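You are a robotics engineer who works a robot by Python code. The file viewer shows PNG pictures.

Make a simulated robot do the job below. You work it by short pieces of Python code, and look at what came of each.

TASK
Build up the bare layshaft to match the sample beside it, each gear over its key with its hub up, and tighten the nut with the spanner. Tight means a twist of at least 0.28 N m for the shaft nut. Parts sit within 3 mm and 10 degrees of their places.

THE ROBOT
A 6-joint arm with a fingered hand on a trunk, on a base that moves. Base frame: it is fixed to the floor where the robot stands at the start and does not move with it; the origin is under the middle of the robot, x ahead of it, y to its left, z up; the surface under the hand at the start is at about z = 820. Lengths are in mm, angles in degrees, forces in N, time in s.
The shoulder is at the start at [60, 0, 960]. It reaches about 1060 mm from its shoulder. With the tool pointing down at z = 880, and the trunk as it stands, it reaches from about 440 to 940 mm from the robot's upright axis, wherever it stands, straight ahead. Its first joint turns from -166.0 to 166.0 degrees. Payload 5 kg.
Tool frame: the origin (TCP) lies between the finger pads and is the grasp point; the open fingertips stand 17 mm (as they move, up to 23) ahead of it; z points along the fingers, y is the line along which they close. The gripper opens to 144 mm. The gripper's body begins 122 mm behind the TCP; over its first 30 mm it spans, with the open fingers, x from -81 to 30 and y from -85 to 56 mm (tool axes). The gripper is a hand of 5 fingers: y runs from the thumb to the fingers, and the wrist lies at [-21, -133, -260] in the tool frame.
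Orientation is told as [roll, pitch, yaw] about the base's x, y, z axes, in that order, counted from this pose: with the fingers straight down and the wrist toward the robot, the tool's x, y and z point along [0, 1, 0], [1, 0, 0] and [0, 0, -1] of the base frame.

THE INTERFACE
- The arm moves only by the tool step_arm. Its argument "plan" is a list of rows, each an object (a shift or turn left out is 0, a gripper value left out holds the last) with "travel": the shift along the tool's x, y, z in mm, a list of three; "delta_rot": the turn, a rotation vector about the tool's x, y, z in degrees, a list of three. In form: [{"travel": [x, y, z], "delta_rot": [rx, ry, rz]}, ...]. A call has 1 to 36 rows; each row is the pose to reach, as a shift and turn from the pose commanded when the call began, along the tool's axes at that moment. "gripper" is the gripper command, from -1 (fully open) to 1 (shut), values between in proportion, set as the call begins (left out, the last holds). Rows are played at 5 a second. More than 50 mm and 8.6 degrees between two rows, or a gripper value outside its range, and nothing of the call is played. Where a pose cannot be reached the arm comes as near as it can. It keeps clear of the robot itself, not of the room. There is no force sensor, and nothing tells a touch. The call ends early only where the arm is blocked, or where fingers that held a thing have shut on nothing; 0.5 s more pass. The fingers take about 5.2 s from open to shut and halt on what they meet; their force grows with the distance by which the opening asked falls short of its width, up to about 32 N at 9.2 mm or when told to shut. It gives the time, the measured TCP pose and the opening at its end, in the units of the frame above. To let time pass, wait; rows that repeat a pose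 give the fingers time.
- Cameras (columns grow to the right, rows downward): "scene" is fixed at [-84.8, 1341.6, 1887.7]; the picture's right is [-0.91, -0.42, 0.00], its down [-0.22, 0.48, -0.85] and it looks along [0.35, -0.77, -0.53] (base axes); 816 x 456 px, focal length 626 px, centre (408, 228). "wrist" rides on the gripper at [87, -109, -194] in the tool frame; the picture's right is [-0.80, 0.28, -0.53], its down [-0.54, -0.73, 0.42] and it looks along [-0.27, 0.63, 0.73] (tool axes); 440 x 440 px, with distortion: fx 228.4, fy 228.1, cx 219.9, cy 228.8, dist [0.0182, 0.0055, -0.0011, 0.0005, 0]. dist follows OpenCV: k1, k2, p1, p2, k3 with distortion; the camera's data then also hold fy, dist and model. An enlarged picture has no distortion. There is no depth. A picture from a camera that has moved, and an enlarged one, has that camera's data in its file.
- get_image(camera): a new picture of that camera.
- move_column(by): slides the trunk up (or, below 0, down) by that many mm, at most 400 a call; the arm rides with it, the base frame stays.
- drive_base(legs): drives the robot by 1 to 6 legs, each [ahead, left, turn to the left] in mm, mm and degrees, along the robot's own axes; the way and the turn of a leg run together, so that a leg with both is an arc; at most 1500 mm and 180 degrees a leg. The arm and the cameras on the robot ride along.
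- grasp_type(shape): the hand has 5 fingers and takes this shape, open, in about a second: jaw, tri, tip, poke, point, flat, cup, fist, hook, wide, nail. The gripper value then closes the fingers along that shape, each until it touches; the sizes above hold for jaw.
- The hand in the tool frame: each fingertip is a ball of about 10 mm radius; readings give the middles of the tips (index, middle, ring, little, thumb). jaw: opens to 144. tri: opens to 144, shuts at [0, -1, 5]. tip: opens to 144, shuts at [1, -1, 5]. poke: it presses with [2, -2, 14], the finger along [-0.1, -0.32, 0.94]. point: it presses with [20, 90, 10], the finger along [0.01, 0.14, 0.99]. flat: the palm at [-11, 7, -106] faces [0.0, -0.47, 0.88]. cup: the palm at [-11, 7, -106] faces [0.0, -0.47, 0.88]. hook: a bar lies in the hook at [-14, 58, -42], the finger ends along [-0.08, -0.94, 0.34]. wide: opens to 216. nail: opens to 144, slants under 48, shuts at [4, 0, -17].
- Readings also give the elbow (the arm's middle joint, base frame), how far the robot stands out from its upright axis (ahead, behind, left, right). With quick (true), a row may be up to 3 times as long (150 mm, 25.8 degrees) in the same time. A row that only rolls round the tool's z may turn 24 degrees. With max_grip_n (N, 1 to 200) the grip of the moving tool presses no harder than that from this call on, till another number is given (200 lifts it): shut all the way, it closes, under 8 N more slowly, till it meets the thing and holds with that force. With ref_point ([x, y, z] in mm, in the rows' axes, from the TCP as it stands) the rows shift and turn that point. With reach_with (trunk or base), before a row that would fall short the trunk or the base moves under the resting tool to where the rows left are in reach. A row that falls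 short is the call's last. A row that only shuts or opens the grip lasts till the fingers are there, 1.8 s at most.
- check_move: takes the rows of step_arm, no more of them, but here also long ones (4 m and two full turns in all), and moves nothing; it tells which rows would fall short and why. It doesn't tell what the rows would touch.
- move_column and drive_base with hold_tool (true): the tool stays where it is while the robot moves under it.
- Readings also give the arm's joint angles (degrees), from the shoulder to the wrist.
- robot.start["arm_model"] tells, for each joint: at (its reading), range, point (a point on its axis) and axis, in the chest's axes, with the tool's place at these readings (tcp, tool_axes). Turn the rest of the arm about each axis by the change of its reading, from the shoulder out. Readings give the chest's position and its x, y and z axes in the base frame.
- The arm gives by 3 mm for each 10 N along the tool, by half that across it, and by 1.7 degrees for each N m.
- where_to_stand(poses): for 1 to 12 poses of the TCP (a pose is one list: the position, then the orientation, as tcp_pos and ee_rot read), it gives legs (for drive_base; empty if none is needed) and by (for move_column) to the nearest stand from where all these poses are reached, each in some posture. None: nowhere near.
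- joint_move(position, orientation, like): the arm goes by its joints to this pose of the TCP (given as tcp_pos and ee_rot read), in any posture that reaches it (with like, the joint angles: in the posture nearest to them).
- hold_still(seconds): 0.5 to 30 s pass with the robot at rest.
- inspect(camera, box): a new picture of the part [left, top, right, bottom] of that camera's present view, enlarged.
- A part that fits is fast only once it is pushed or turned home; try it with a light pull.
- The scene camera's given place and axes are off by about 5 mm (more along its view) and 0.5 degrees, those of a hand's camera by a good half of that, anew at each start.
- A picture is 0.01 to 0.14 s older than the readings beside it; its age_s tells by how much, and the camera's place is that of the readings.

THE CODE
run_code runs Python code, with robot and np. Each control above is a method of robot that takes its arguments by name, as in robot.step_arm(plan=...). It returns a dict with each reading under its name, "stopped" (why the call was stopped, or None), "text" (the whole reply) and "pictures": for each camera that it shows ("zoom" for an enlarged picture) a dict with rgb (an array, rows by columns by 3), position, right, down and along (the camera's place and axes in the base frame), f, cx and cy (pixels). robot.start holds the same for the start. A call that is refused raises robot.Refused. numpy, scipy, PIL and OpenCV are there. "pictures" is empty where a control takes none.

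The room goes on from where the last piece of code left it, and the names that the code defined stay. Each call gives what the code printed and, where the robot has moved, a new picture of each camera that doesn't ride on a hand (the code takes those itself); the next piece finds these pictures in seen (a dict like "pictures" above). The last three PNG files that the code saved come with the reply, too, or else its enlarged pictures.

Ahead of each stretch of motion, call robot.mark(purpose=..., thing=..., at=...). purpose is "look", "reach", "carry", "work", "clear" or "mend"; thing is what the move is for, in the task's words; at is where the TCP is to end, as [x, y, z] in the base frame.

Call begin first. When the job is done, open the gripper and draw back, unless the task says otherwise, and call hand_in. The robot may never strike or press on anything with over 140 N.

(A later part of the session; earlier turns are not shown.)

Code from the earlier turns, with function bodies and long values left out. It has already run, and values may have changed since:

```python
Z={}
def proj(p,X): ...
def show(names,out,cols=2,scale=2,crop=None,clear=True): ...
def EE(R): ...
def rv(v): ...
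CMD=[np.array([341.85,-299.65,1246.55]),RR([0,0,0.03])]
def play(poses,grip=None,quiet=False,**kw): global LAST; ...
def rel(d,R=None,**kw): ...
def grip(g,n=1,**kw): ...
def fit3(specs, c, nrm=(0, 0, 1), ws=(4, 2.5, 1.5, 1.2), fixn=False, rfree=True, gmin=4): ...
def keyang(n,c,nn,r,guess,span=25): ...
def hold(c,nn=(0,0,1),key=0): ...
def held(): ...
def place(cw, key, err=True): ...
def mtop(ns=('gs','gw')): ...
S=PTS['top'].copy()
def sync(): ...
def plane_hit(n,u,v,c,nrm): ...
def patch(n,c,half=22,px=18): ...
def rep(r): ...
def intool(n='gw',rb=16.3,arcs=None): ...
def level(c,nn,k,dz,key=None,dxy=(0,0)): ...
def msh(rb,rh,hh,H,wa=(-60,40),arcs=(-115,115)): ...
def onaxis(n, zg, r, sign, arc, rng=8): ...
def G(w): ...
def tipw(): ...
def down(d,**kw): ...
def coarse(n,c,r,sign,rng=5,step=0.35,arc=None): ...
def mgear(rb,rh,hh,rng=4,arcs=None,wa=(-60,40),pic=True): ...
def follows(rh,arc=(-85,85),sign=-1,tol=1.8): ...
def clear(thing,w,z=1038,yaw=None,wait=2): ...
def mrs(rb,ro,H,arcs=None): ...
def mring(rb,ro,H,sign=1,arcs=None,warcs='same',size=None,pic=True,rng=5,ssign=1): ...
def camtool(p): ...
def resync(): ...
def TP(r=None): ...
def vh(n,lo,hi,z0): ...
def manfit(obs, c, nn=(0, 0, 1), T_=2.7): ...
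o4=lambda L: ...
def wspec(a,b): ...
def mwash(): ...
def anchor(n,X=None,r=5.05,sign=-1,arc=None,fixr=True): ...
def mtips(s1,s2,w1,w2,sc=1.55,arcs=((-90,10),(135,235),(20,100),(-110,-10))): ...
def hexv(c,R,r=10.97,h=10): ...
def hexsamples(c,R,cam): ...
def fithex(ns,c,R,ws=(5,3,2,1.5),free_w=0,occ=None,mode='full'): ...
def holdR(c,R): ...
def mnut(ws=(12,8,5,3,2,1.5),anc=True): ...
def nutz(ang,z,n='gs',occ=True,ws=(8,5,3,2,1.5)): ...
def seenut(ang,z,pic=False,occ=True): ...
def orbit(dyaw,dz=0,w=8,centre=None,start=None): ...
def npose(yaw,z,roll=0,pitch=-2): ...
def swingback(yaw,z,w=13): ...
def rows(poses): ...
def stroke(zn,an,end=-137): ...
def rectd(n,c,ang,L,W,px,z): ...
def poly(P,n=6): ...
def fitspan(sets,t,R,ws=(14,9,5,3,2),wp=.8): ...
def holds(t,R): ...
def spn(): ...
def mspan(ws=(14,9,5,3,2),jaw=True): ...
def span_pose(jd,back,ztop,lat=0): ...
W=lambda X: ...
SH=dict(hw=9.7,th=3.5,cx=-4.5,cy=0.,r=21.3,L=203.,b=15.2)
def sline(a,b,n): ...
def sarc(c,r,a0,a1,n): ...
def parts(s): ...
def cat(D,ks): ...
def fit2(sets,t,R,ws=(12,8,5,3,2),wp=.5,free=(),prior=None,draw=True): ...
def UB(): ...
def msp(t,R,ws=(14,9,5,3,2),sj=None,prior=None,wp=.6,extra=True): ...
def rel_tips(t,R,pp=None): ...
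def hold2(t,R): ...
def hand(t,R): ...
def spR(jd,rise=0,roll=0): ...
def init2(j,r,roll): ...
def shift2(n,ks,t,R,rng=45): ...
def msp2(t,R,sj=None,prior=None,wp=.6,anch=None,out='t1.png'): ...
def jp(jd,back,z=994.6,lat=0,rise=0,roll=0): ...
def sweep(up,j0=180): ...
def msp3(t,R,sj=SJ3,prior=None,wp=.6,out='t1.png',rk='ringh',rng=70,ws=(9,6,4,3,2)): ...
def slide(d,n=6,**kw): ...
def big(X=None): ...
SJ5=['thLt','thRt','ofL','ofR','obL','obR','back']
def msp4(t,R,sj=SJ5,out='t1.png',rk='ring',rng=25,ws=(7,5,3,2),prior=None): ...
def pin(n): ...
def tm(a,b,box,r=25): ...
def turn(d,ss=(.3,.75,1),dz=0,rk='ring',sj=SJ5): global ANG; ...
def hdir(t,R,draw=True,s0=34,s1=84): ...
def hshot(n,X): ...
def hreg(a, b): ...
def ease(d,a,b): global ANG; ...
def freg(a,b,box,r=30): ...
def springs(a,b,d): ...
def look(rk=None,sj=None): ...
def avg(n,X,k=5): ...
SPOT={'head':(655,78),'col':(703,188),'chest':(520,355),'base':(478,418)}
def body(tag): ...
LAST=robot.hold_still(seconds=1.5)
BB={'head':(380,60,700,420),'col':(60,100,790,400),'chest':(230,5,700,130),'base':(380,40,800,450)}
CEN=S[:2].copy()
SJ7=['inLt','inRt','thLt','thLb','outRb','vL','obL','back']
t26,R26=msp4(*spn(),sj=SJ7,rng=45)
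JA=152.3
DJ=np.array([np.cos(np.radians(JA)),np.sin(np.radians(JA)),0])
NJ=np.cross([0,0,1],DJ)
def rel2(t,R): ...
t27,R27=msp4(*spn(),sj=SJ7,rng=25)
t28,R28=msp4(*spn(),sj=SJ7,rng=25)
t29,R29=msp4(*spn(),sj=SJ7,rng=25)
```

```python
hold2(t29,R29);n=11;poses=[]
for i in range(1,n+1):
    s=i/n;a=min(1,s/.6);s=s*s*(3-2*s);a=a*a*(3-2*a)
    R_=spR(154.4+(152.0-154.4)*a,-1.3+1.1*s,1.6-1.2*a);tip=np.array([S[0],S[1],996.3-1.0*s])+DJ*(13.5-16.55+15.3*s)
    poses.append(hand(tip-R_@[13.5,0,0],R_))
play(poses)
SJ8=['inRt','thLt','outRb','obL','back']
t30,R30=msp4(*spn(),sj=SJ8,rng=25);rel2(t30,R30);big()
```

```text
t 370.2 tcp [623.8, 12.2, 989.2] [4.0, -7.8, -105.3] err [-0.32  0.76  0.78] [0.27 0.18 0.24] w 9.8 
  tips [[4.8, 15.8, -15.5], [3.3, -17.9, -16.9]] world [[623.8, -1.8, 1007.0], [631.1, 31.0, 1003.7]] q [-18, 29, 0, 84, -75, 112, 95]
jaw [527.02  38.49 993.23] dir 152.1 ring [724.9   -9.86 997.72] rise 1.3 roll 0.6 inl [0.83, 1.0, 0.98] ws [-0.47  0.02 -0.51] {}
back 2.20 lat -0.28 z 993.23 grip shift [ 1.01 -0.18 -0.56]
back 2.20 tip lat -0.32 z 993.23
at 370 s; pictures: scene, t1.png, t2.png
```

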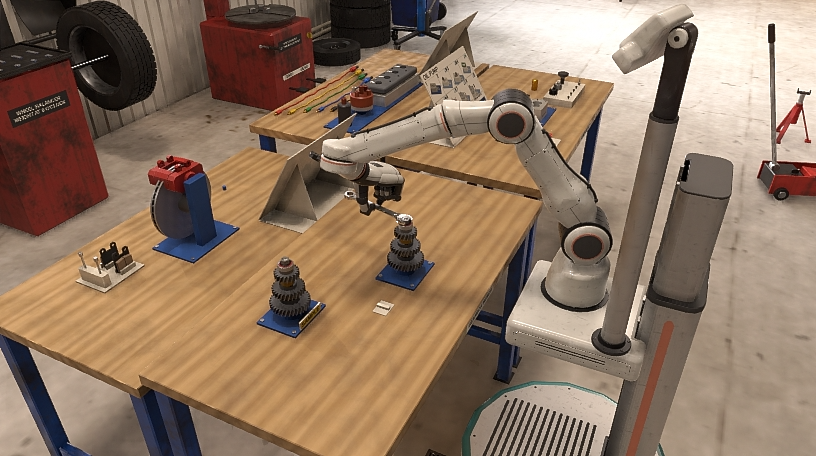

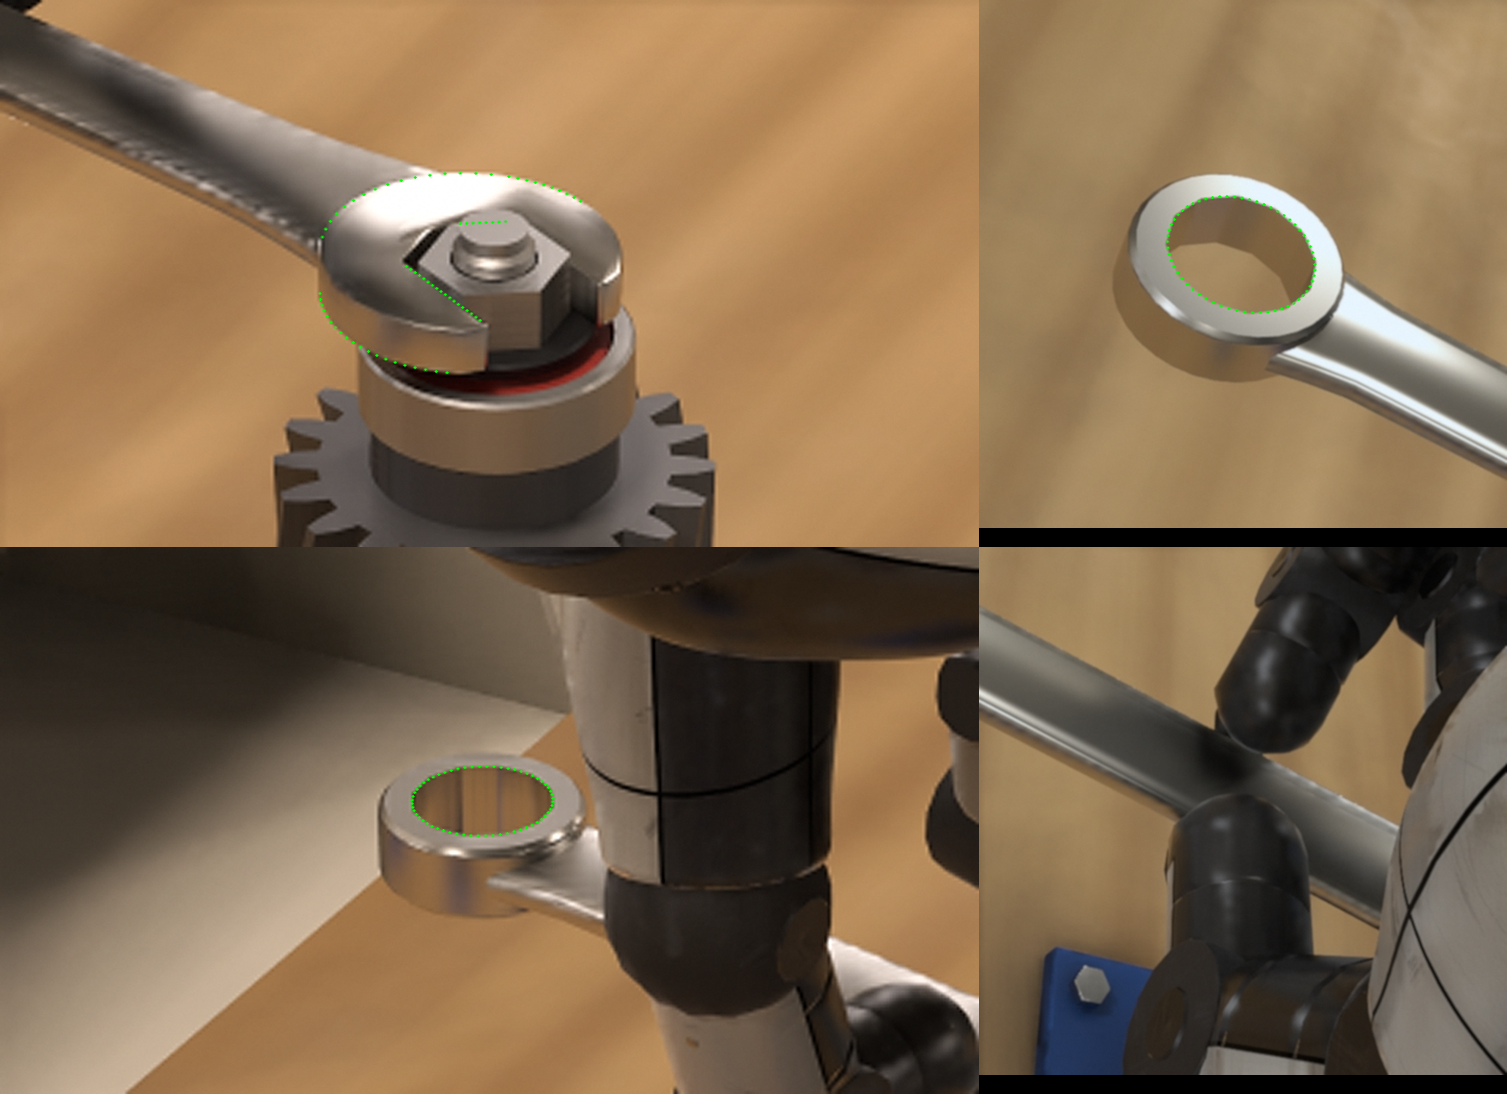

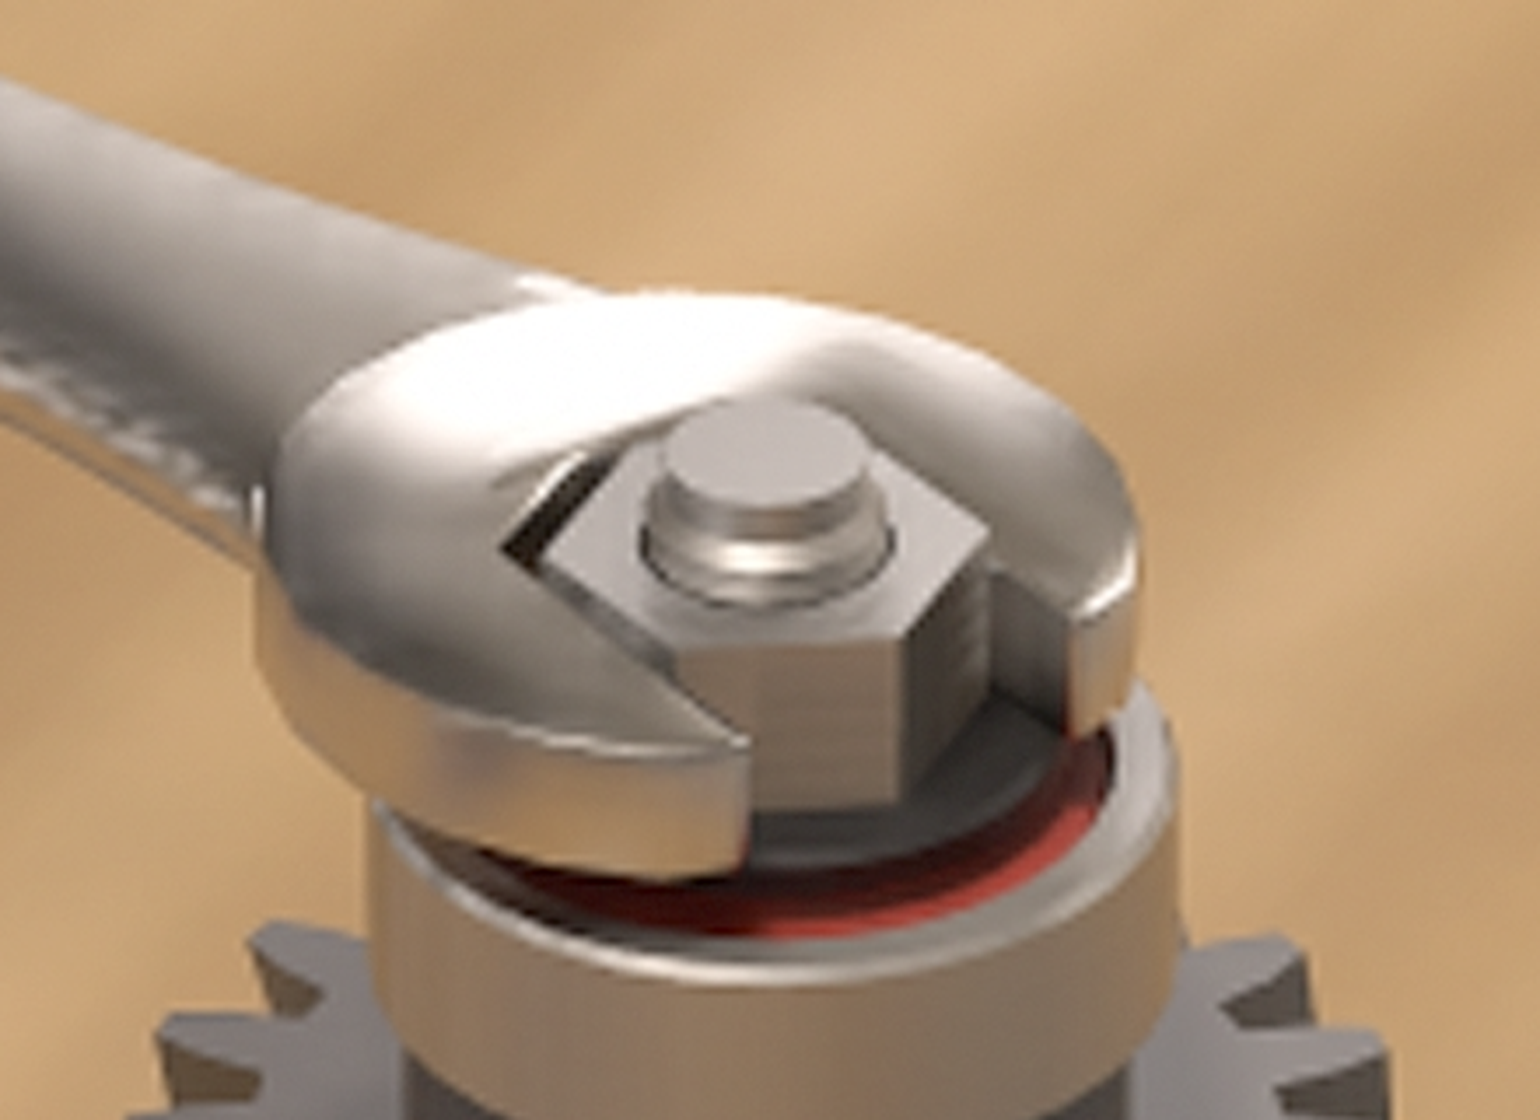

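```python
hold2(t30+[0,0,.2],R30);pin('pb');ANG=0;J0=152.1
robot.mark(purpose='work',thing='shaft nut',at=[float(x) for x in orbit(-60,centre=CEN)[-1][0]])
CEN=S[:2]+[0,-.5]
def turn2(d,ss,add=(0,0,0)):
    global ANG
    C=np.r_[CEN,0];p0,R0_=CMD[0]+add,CMD[1].copy()
    play([(C+rv([0,0,-d*a])@(p0-C),rv([0,0,-d*a])@R0_) for a in ss]);ANG+=d
def look2(sj,rk='ring'):
    t,R=spn();t,R=msp4(t,R,sj=sj,rk=rk,rng=40,prior=lambda t_,R_:[(t_-S)[:2]@R_[:2,1]*1.,(t_[2]-t[2])*.3]);big();pin('pc');show(['pb','pc'],'t3.png',2,1.45)
    jd=np.degrees(np.arctan2(R[1,0],R[0,0]));e=(np.array(LAST['tcp_pos'])-CMD[0])@CMD[1]
    print('ANG',ANG,'lag',round(jd-(J0-ANG),2),'tool err',e,'index px',tm('pb','pc',(230,60,350,172)),LAST['chest axes'][2]);return t,R
turn2(17,(.02,.12,.33,.58,.8,.94,1),add=.8*DJ+[0,0,-1.])
t31,R31=look2(['inRt','outRb','obL','back','tvL'],rk=None)
```

```text
t 371.9 tcp [611.3, -15.1, 987.8] [4.2, -7.7, -122.2] err [0.08 0.7  0.38] [ 0.28 -0.13  0.37] w 10.2 
  tips [[4.8, 15.8, -15.5], [3.5, -17.3, -17.6]] world [[607.2, -28.5, 1005.6], [623.6, 0.3, 1003.1]] q [-14, 33, 0, 78, -77, 125, 96]
jaw [525.85  38.34 992.57] dir 135.7 ring [702.07 -63.9  995.32] rise 0.8 roll -1.0 inl [0.74, 1.0] ws [-0.2  -0.4  -0.17] {}
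back 1.29 lat 0.04 z 992.57 grip shift [-0.37 -0.85  0.59]
ANG 17 lag 0.58 tool err [-0.28 -0.57 -0.49] index px [-0.34 -0.39] [0.0014, 0.0006, 1.0]
at 372 s; pictures: scene, t1.png, t2.png, t3.png
```

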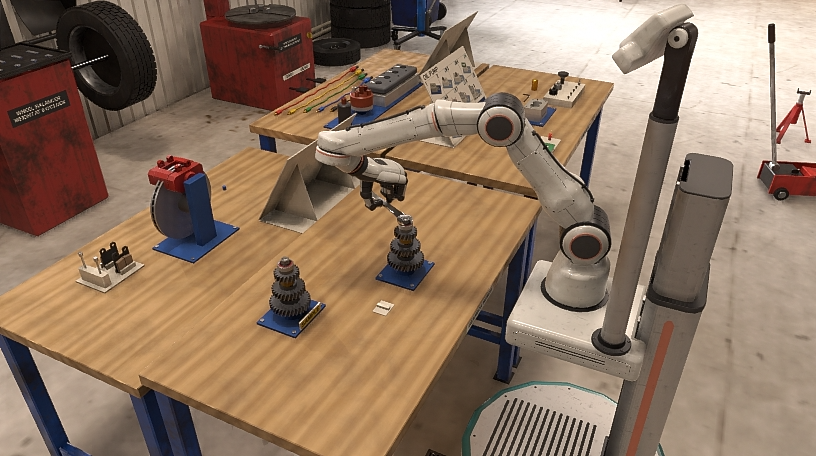

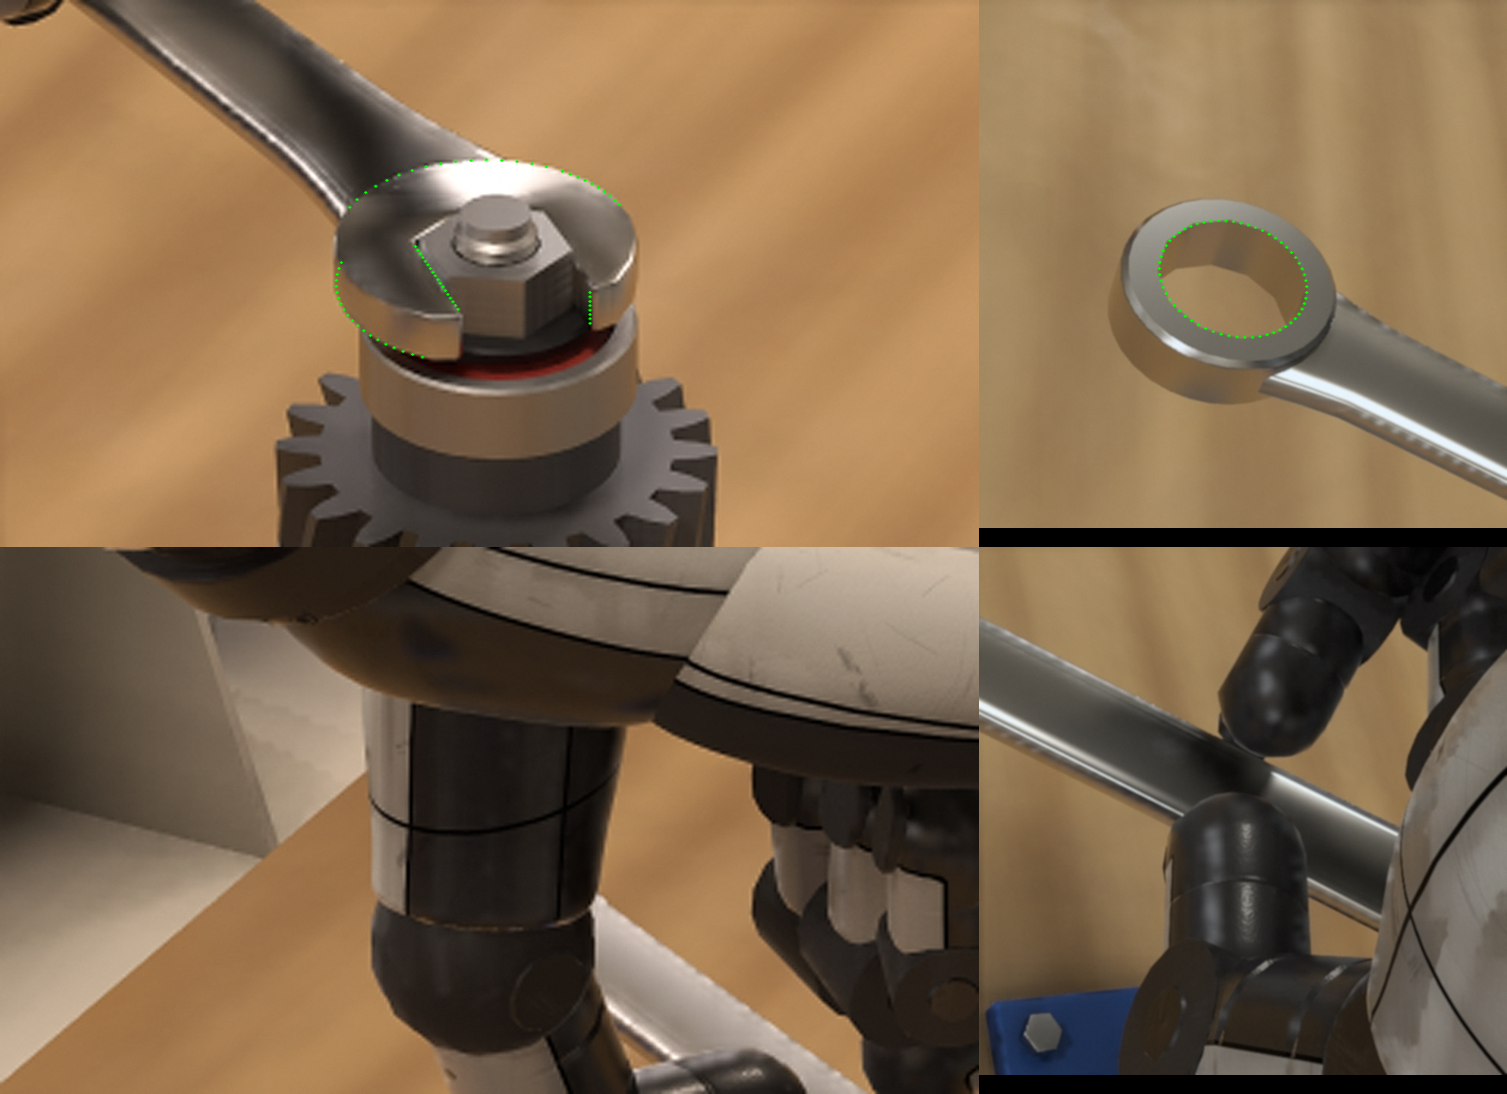

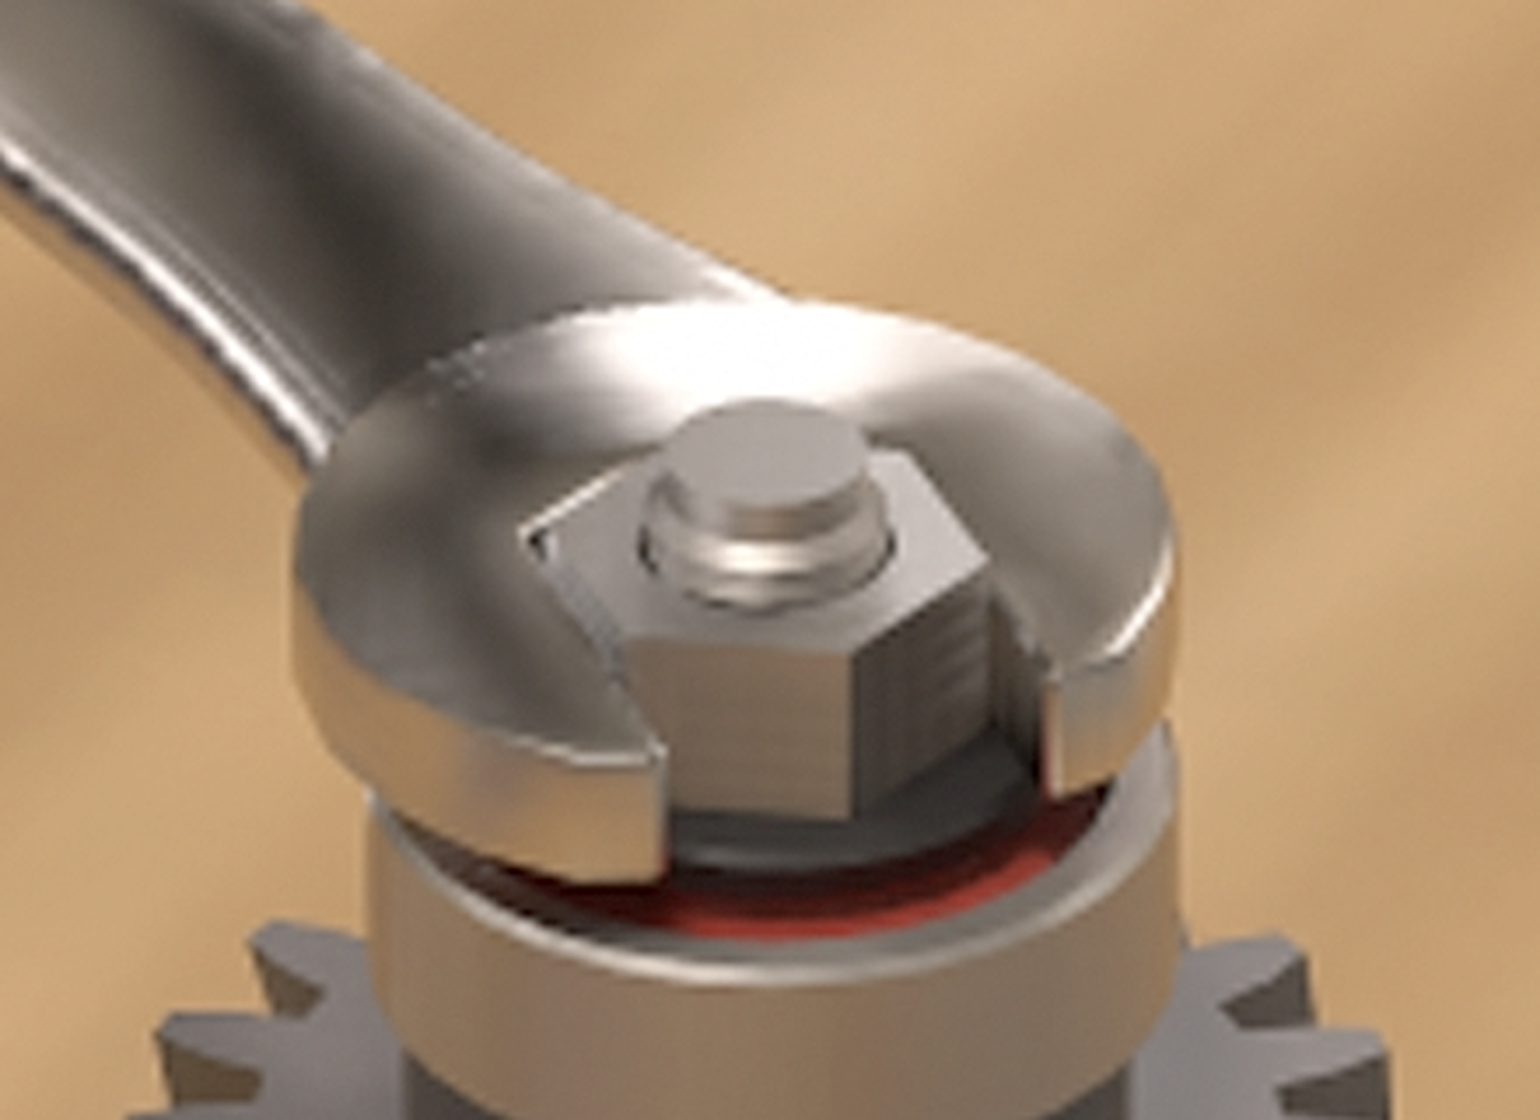

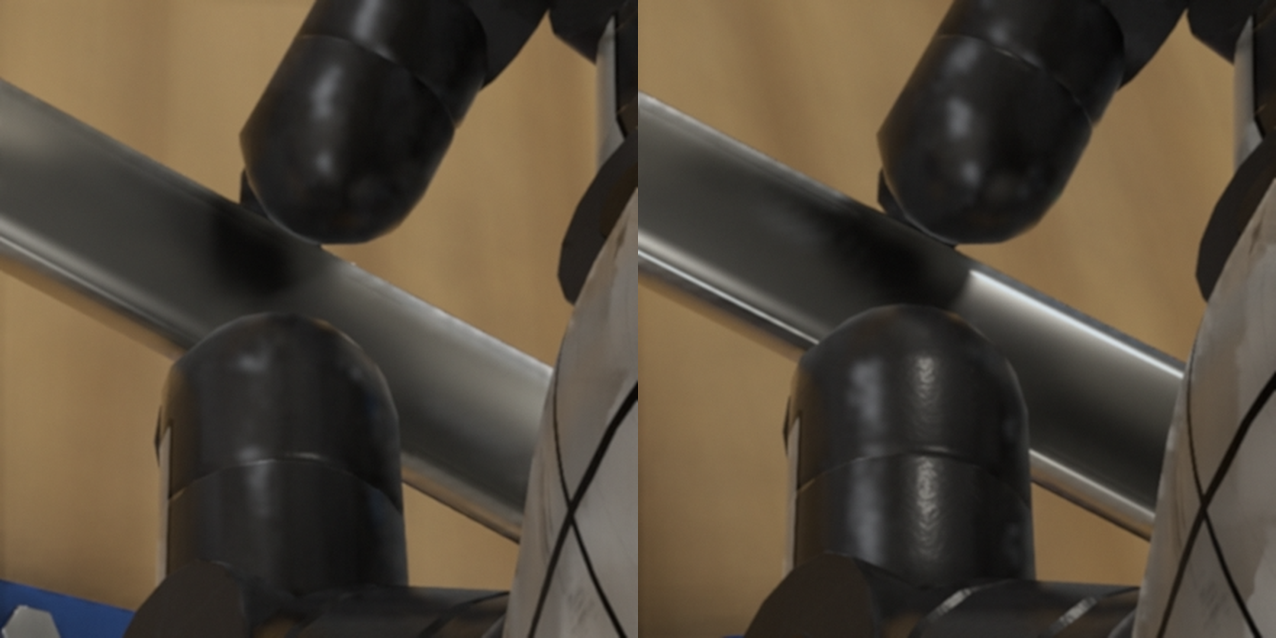

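```python
turn2(17,(.1,.3,.55,.8,1))
XT=np.array([40,0,-20.]);XH=CMD[0]+CMD[1]@XT
hshot('ha',XH);body('a')
t32,R32=look2(SJ5[2:]+['inRt'],rk='ring');show(['ha'],'t0.png',1,1)
```

```text
t 373.3 tcp [592.2, -38.3, 987.7] [4.2, -7.8, -139.5] err [0.7  0.34 0.28] [ 0.17 -0.13  0.07] w 10.2 
  tips [[4.8, 15.9, -14.0], [4.3, -18.3, -17.3]] world [[584.1, -50.1, 1004.0], [609.8, -27.3, 1002.6]] q [-9, 36, 0, 73, -78, 138, 98]
jaw [525.93  37.44 992.09] dir 118.8 ring [ 664.77 -111.67  993.7 ] rise 0.5 roll -0.9 inl [0.78, 0.9, 0.93] ws [ 0.28 -1.88  1.11] {}
back 2.08 lat 0.02 z 992.09 grip shift [ 0.21 -0.9   1.7 ]
ANG 34 lag 0.66 tool err [ 0.22 -0.71 -0.37] index px [-0.92 -2.18] [0.0014, 0.0006, 1.0]
at 373 s; pictures: scene, t2.png, t3.png, t0.png
```

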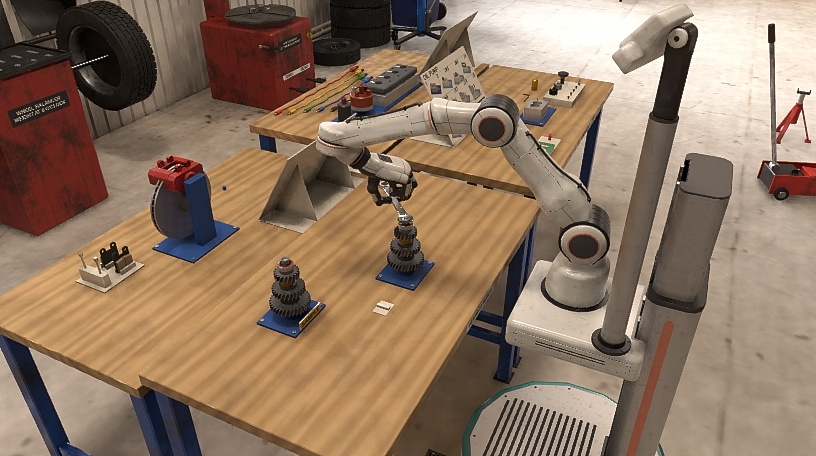

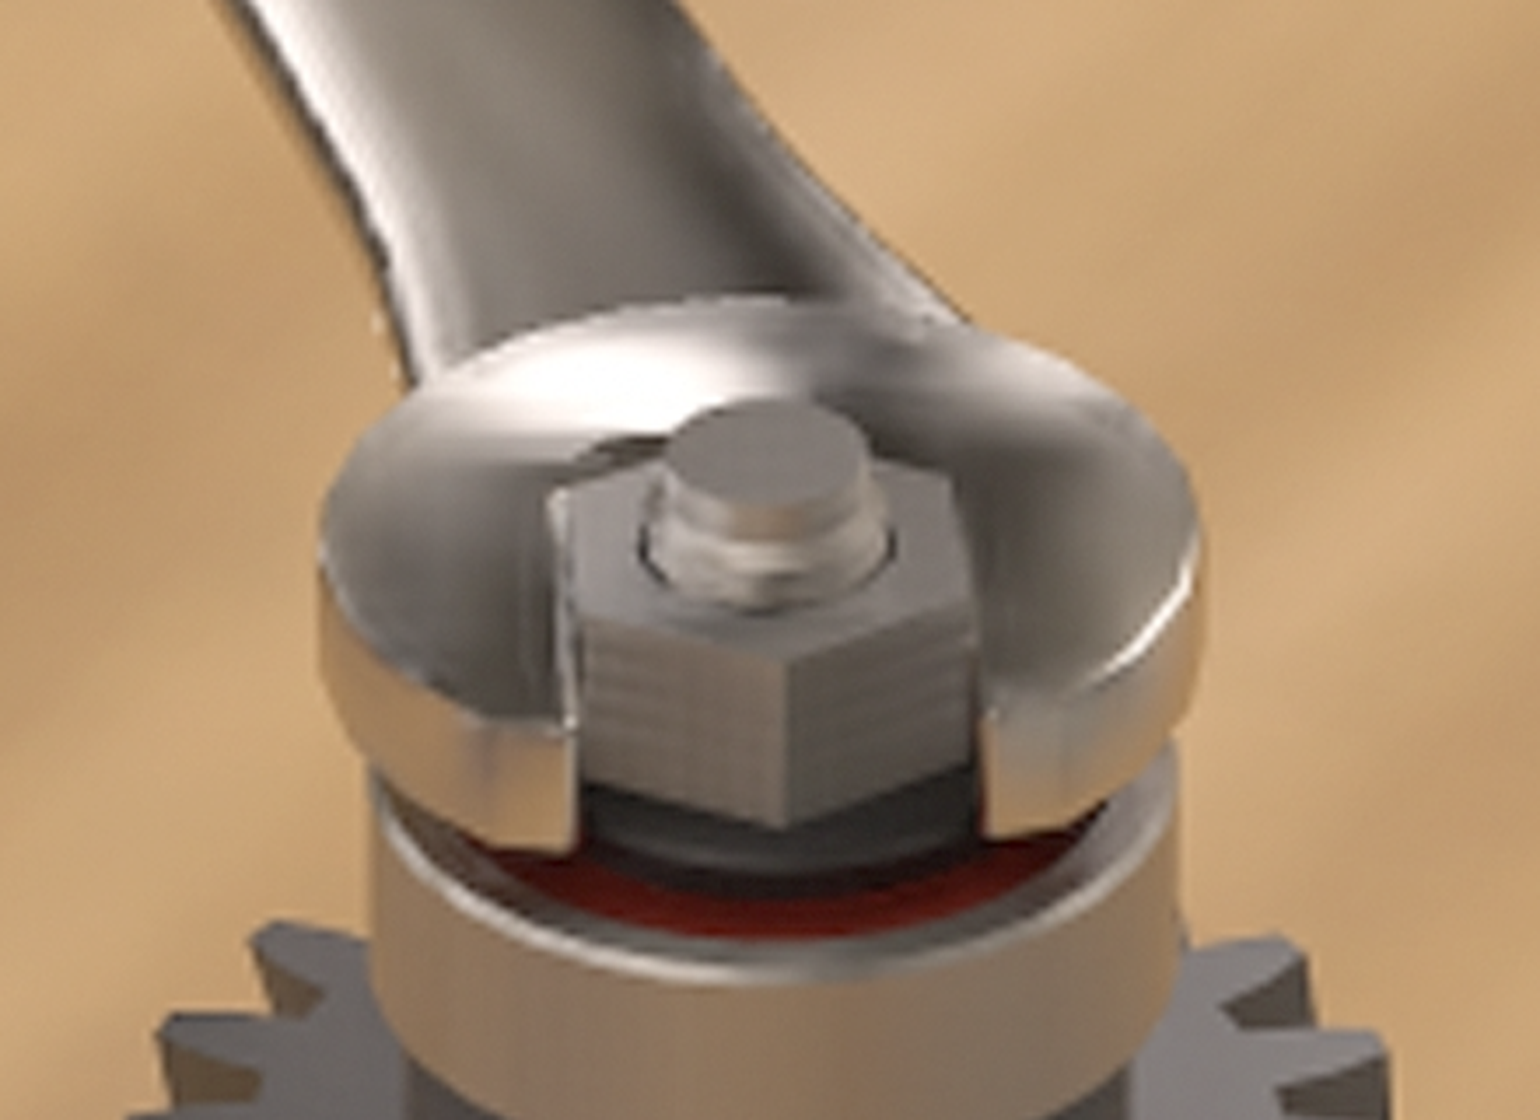

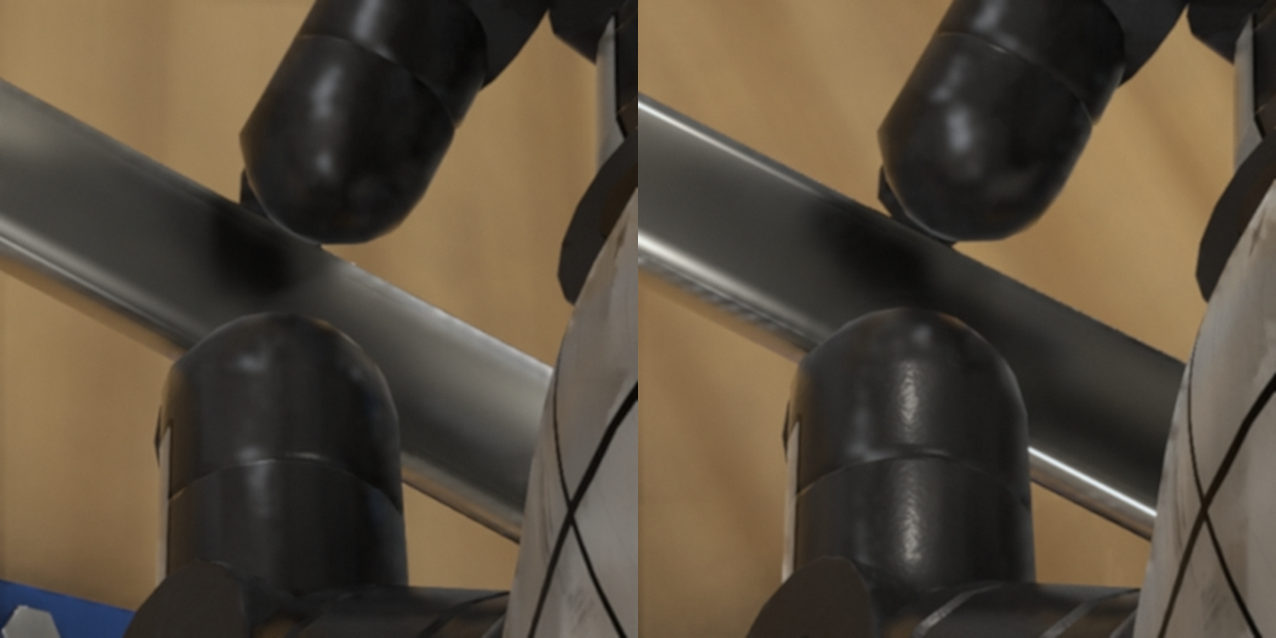

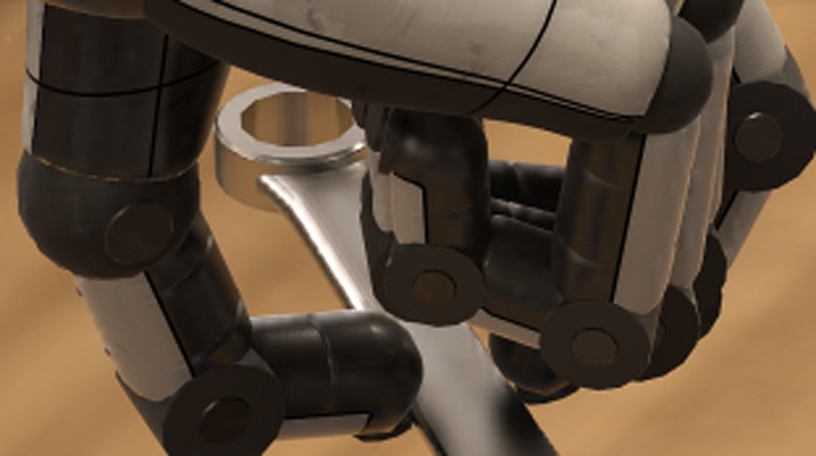

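```python
LAST=robot.hold_still(seconds=1.0);print(LAST['chest position'],LAST['chest axes'][2])
hshot('h0',XH);body('0')
for k_,box in {'thumb':(15,150,300,450),'ring':(225,80,345,200),'fing':(490,250,740,410)}.items(): print(k_,freg('ha','h0',box,r=15))
for k_ in SPOT: print(k_,freg(k_+'a',k_+'0',BB[k_],r=12))
print(proj(Z['h0'],XH+CMD[1][:,1]*[1,1,0])-proj(Z['h0'],XH));show(['h0'],'t0.png',1,.5)
```

```text
[1.6, -0.5, 1058.5] [0.0014, 0.0007, 1.0]
thumb [-0.21 -1.46]
ring [ 1.26 -1.94]
fing [ 0.15 -1.66]
head [0.54 0.69]
col [0.42 0.74]
chest [0.09 0.46]
base [ 0.07 -0.01]
[ 5.26 -0.69]
at 374 s; pictures: scene, t0.png
```

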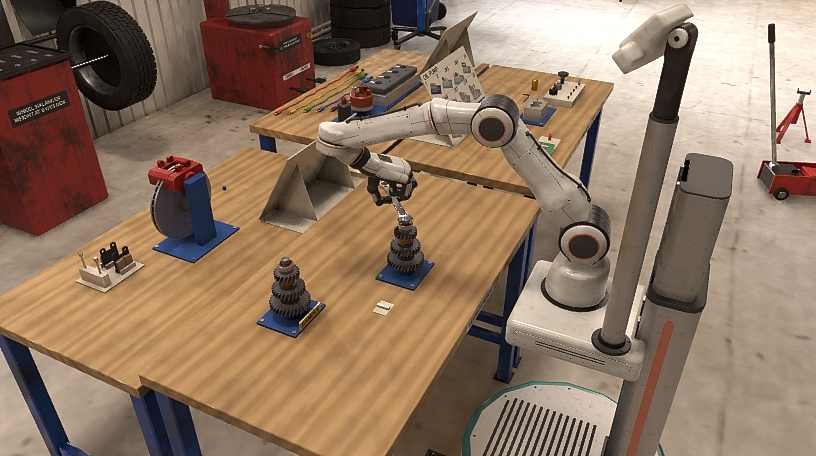

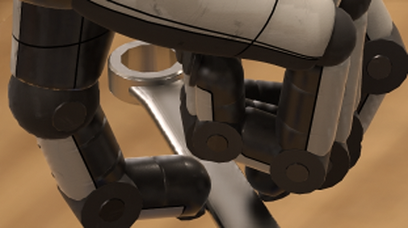

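```python
import inspect as _i
print(CMD[0],EE(CMD[1]),LAST['tcp_pos'],LAST['ee_rot'],J0,ANG,XH)
print(SH)
```

```text
[591.5  -38.64 987.42] [   4.25   -8.01 -139.57] [592.4, -38.2, 988.0] [4.1, -7.8, -139.3] 152.1 34 [ 618.83  -65.81 1010.1 ]
{'hw': 9.806598055505724, 'th': 3.6150165462641146, 'cx': -3.375993137505991, 'cy': 0.07750753454875872, 'r': 21.40936802325106, 'L': 203.7523553206457, 'b': 14.196789685418043}
at 374 s; pictures: none, as the robot has not moved
```

```python
C=np.r_[CEN,0]
robot.mark(purpose='work',thing='shaft nut',at=list(map(float,C+rv([0,0,-30])@(CMD[0]-C))))
turn2(15,(.1,.3,.55,.8,.94,1))
t,R=look2(SJ5,rk=None)
print(np.array(LAST['tcp_pos'])-CMD[0], t, np.degrees(np.arctan2(R[1,0],R[0,0])))
```

```text
t 375.7 tcp [570.5, -52.0, 988.1] [4.5, -7.7, -154.3] err [1.31 1.23 0.68] [-0.09 -0.39  0.31] w 10.3 
  tips [[3.7, 16.8, -13.9], [4.3, -18.3, -17.3]] world [[558.3, -60.7, 1004.4], [590.2, -45.8, 1003.1]] q [-5, 36, 0, 72, -78, 146, 101]
jaw [525.36  37.56 992.23] dir 103.7 ring [ 620.61 -142.54  994.75] rise 0.7 roll -0.2 inl [0.7, 0.97] ws [ 0.16 -0.34 -0.34] {}
back 1.76 lat 0.01 z 992.23 grip shift [-0.12 -0.63  1.1 ]
ANG 49 lag 0.58 tool err [-0.48 -1.6  -0.95] index px [-0.7  -2.73] [0.0016, 0.0005, 1.0]
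[1.31 1.23 0.68] [525.36  37.56 992.23] 103.67761858495788
at 376 s; pictures: scene, t1.png, t2.png, t3.png
```

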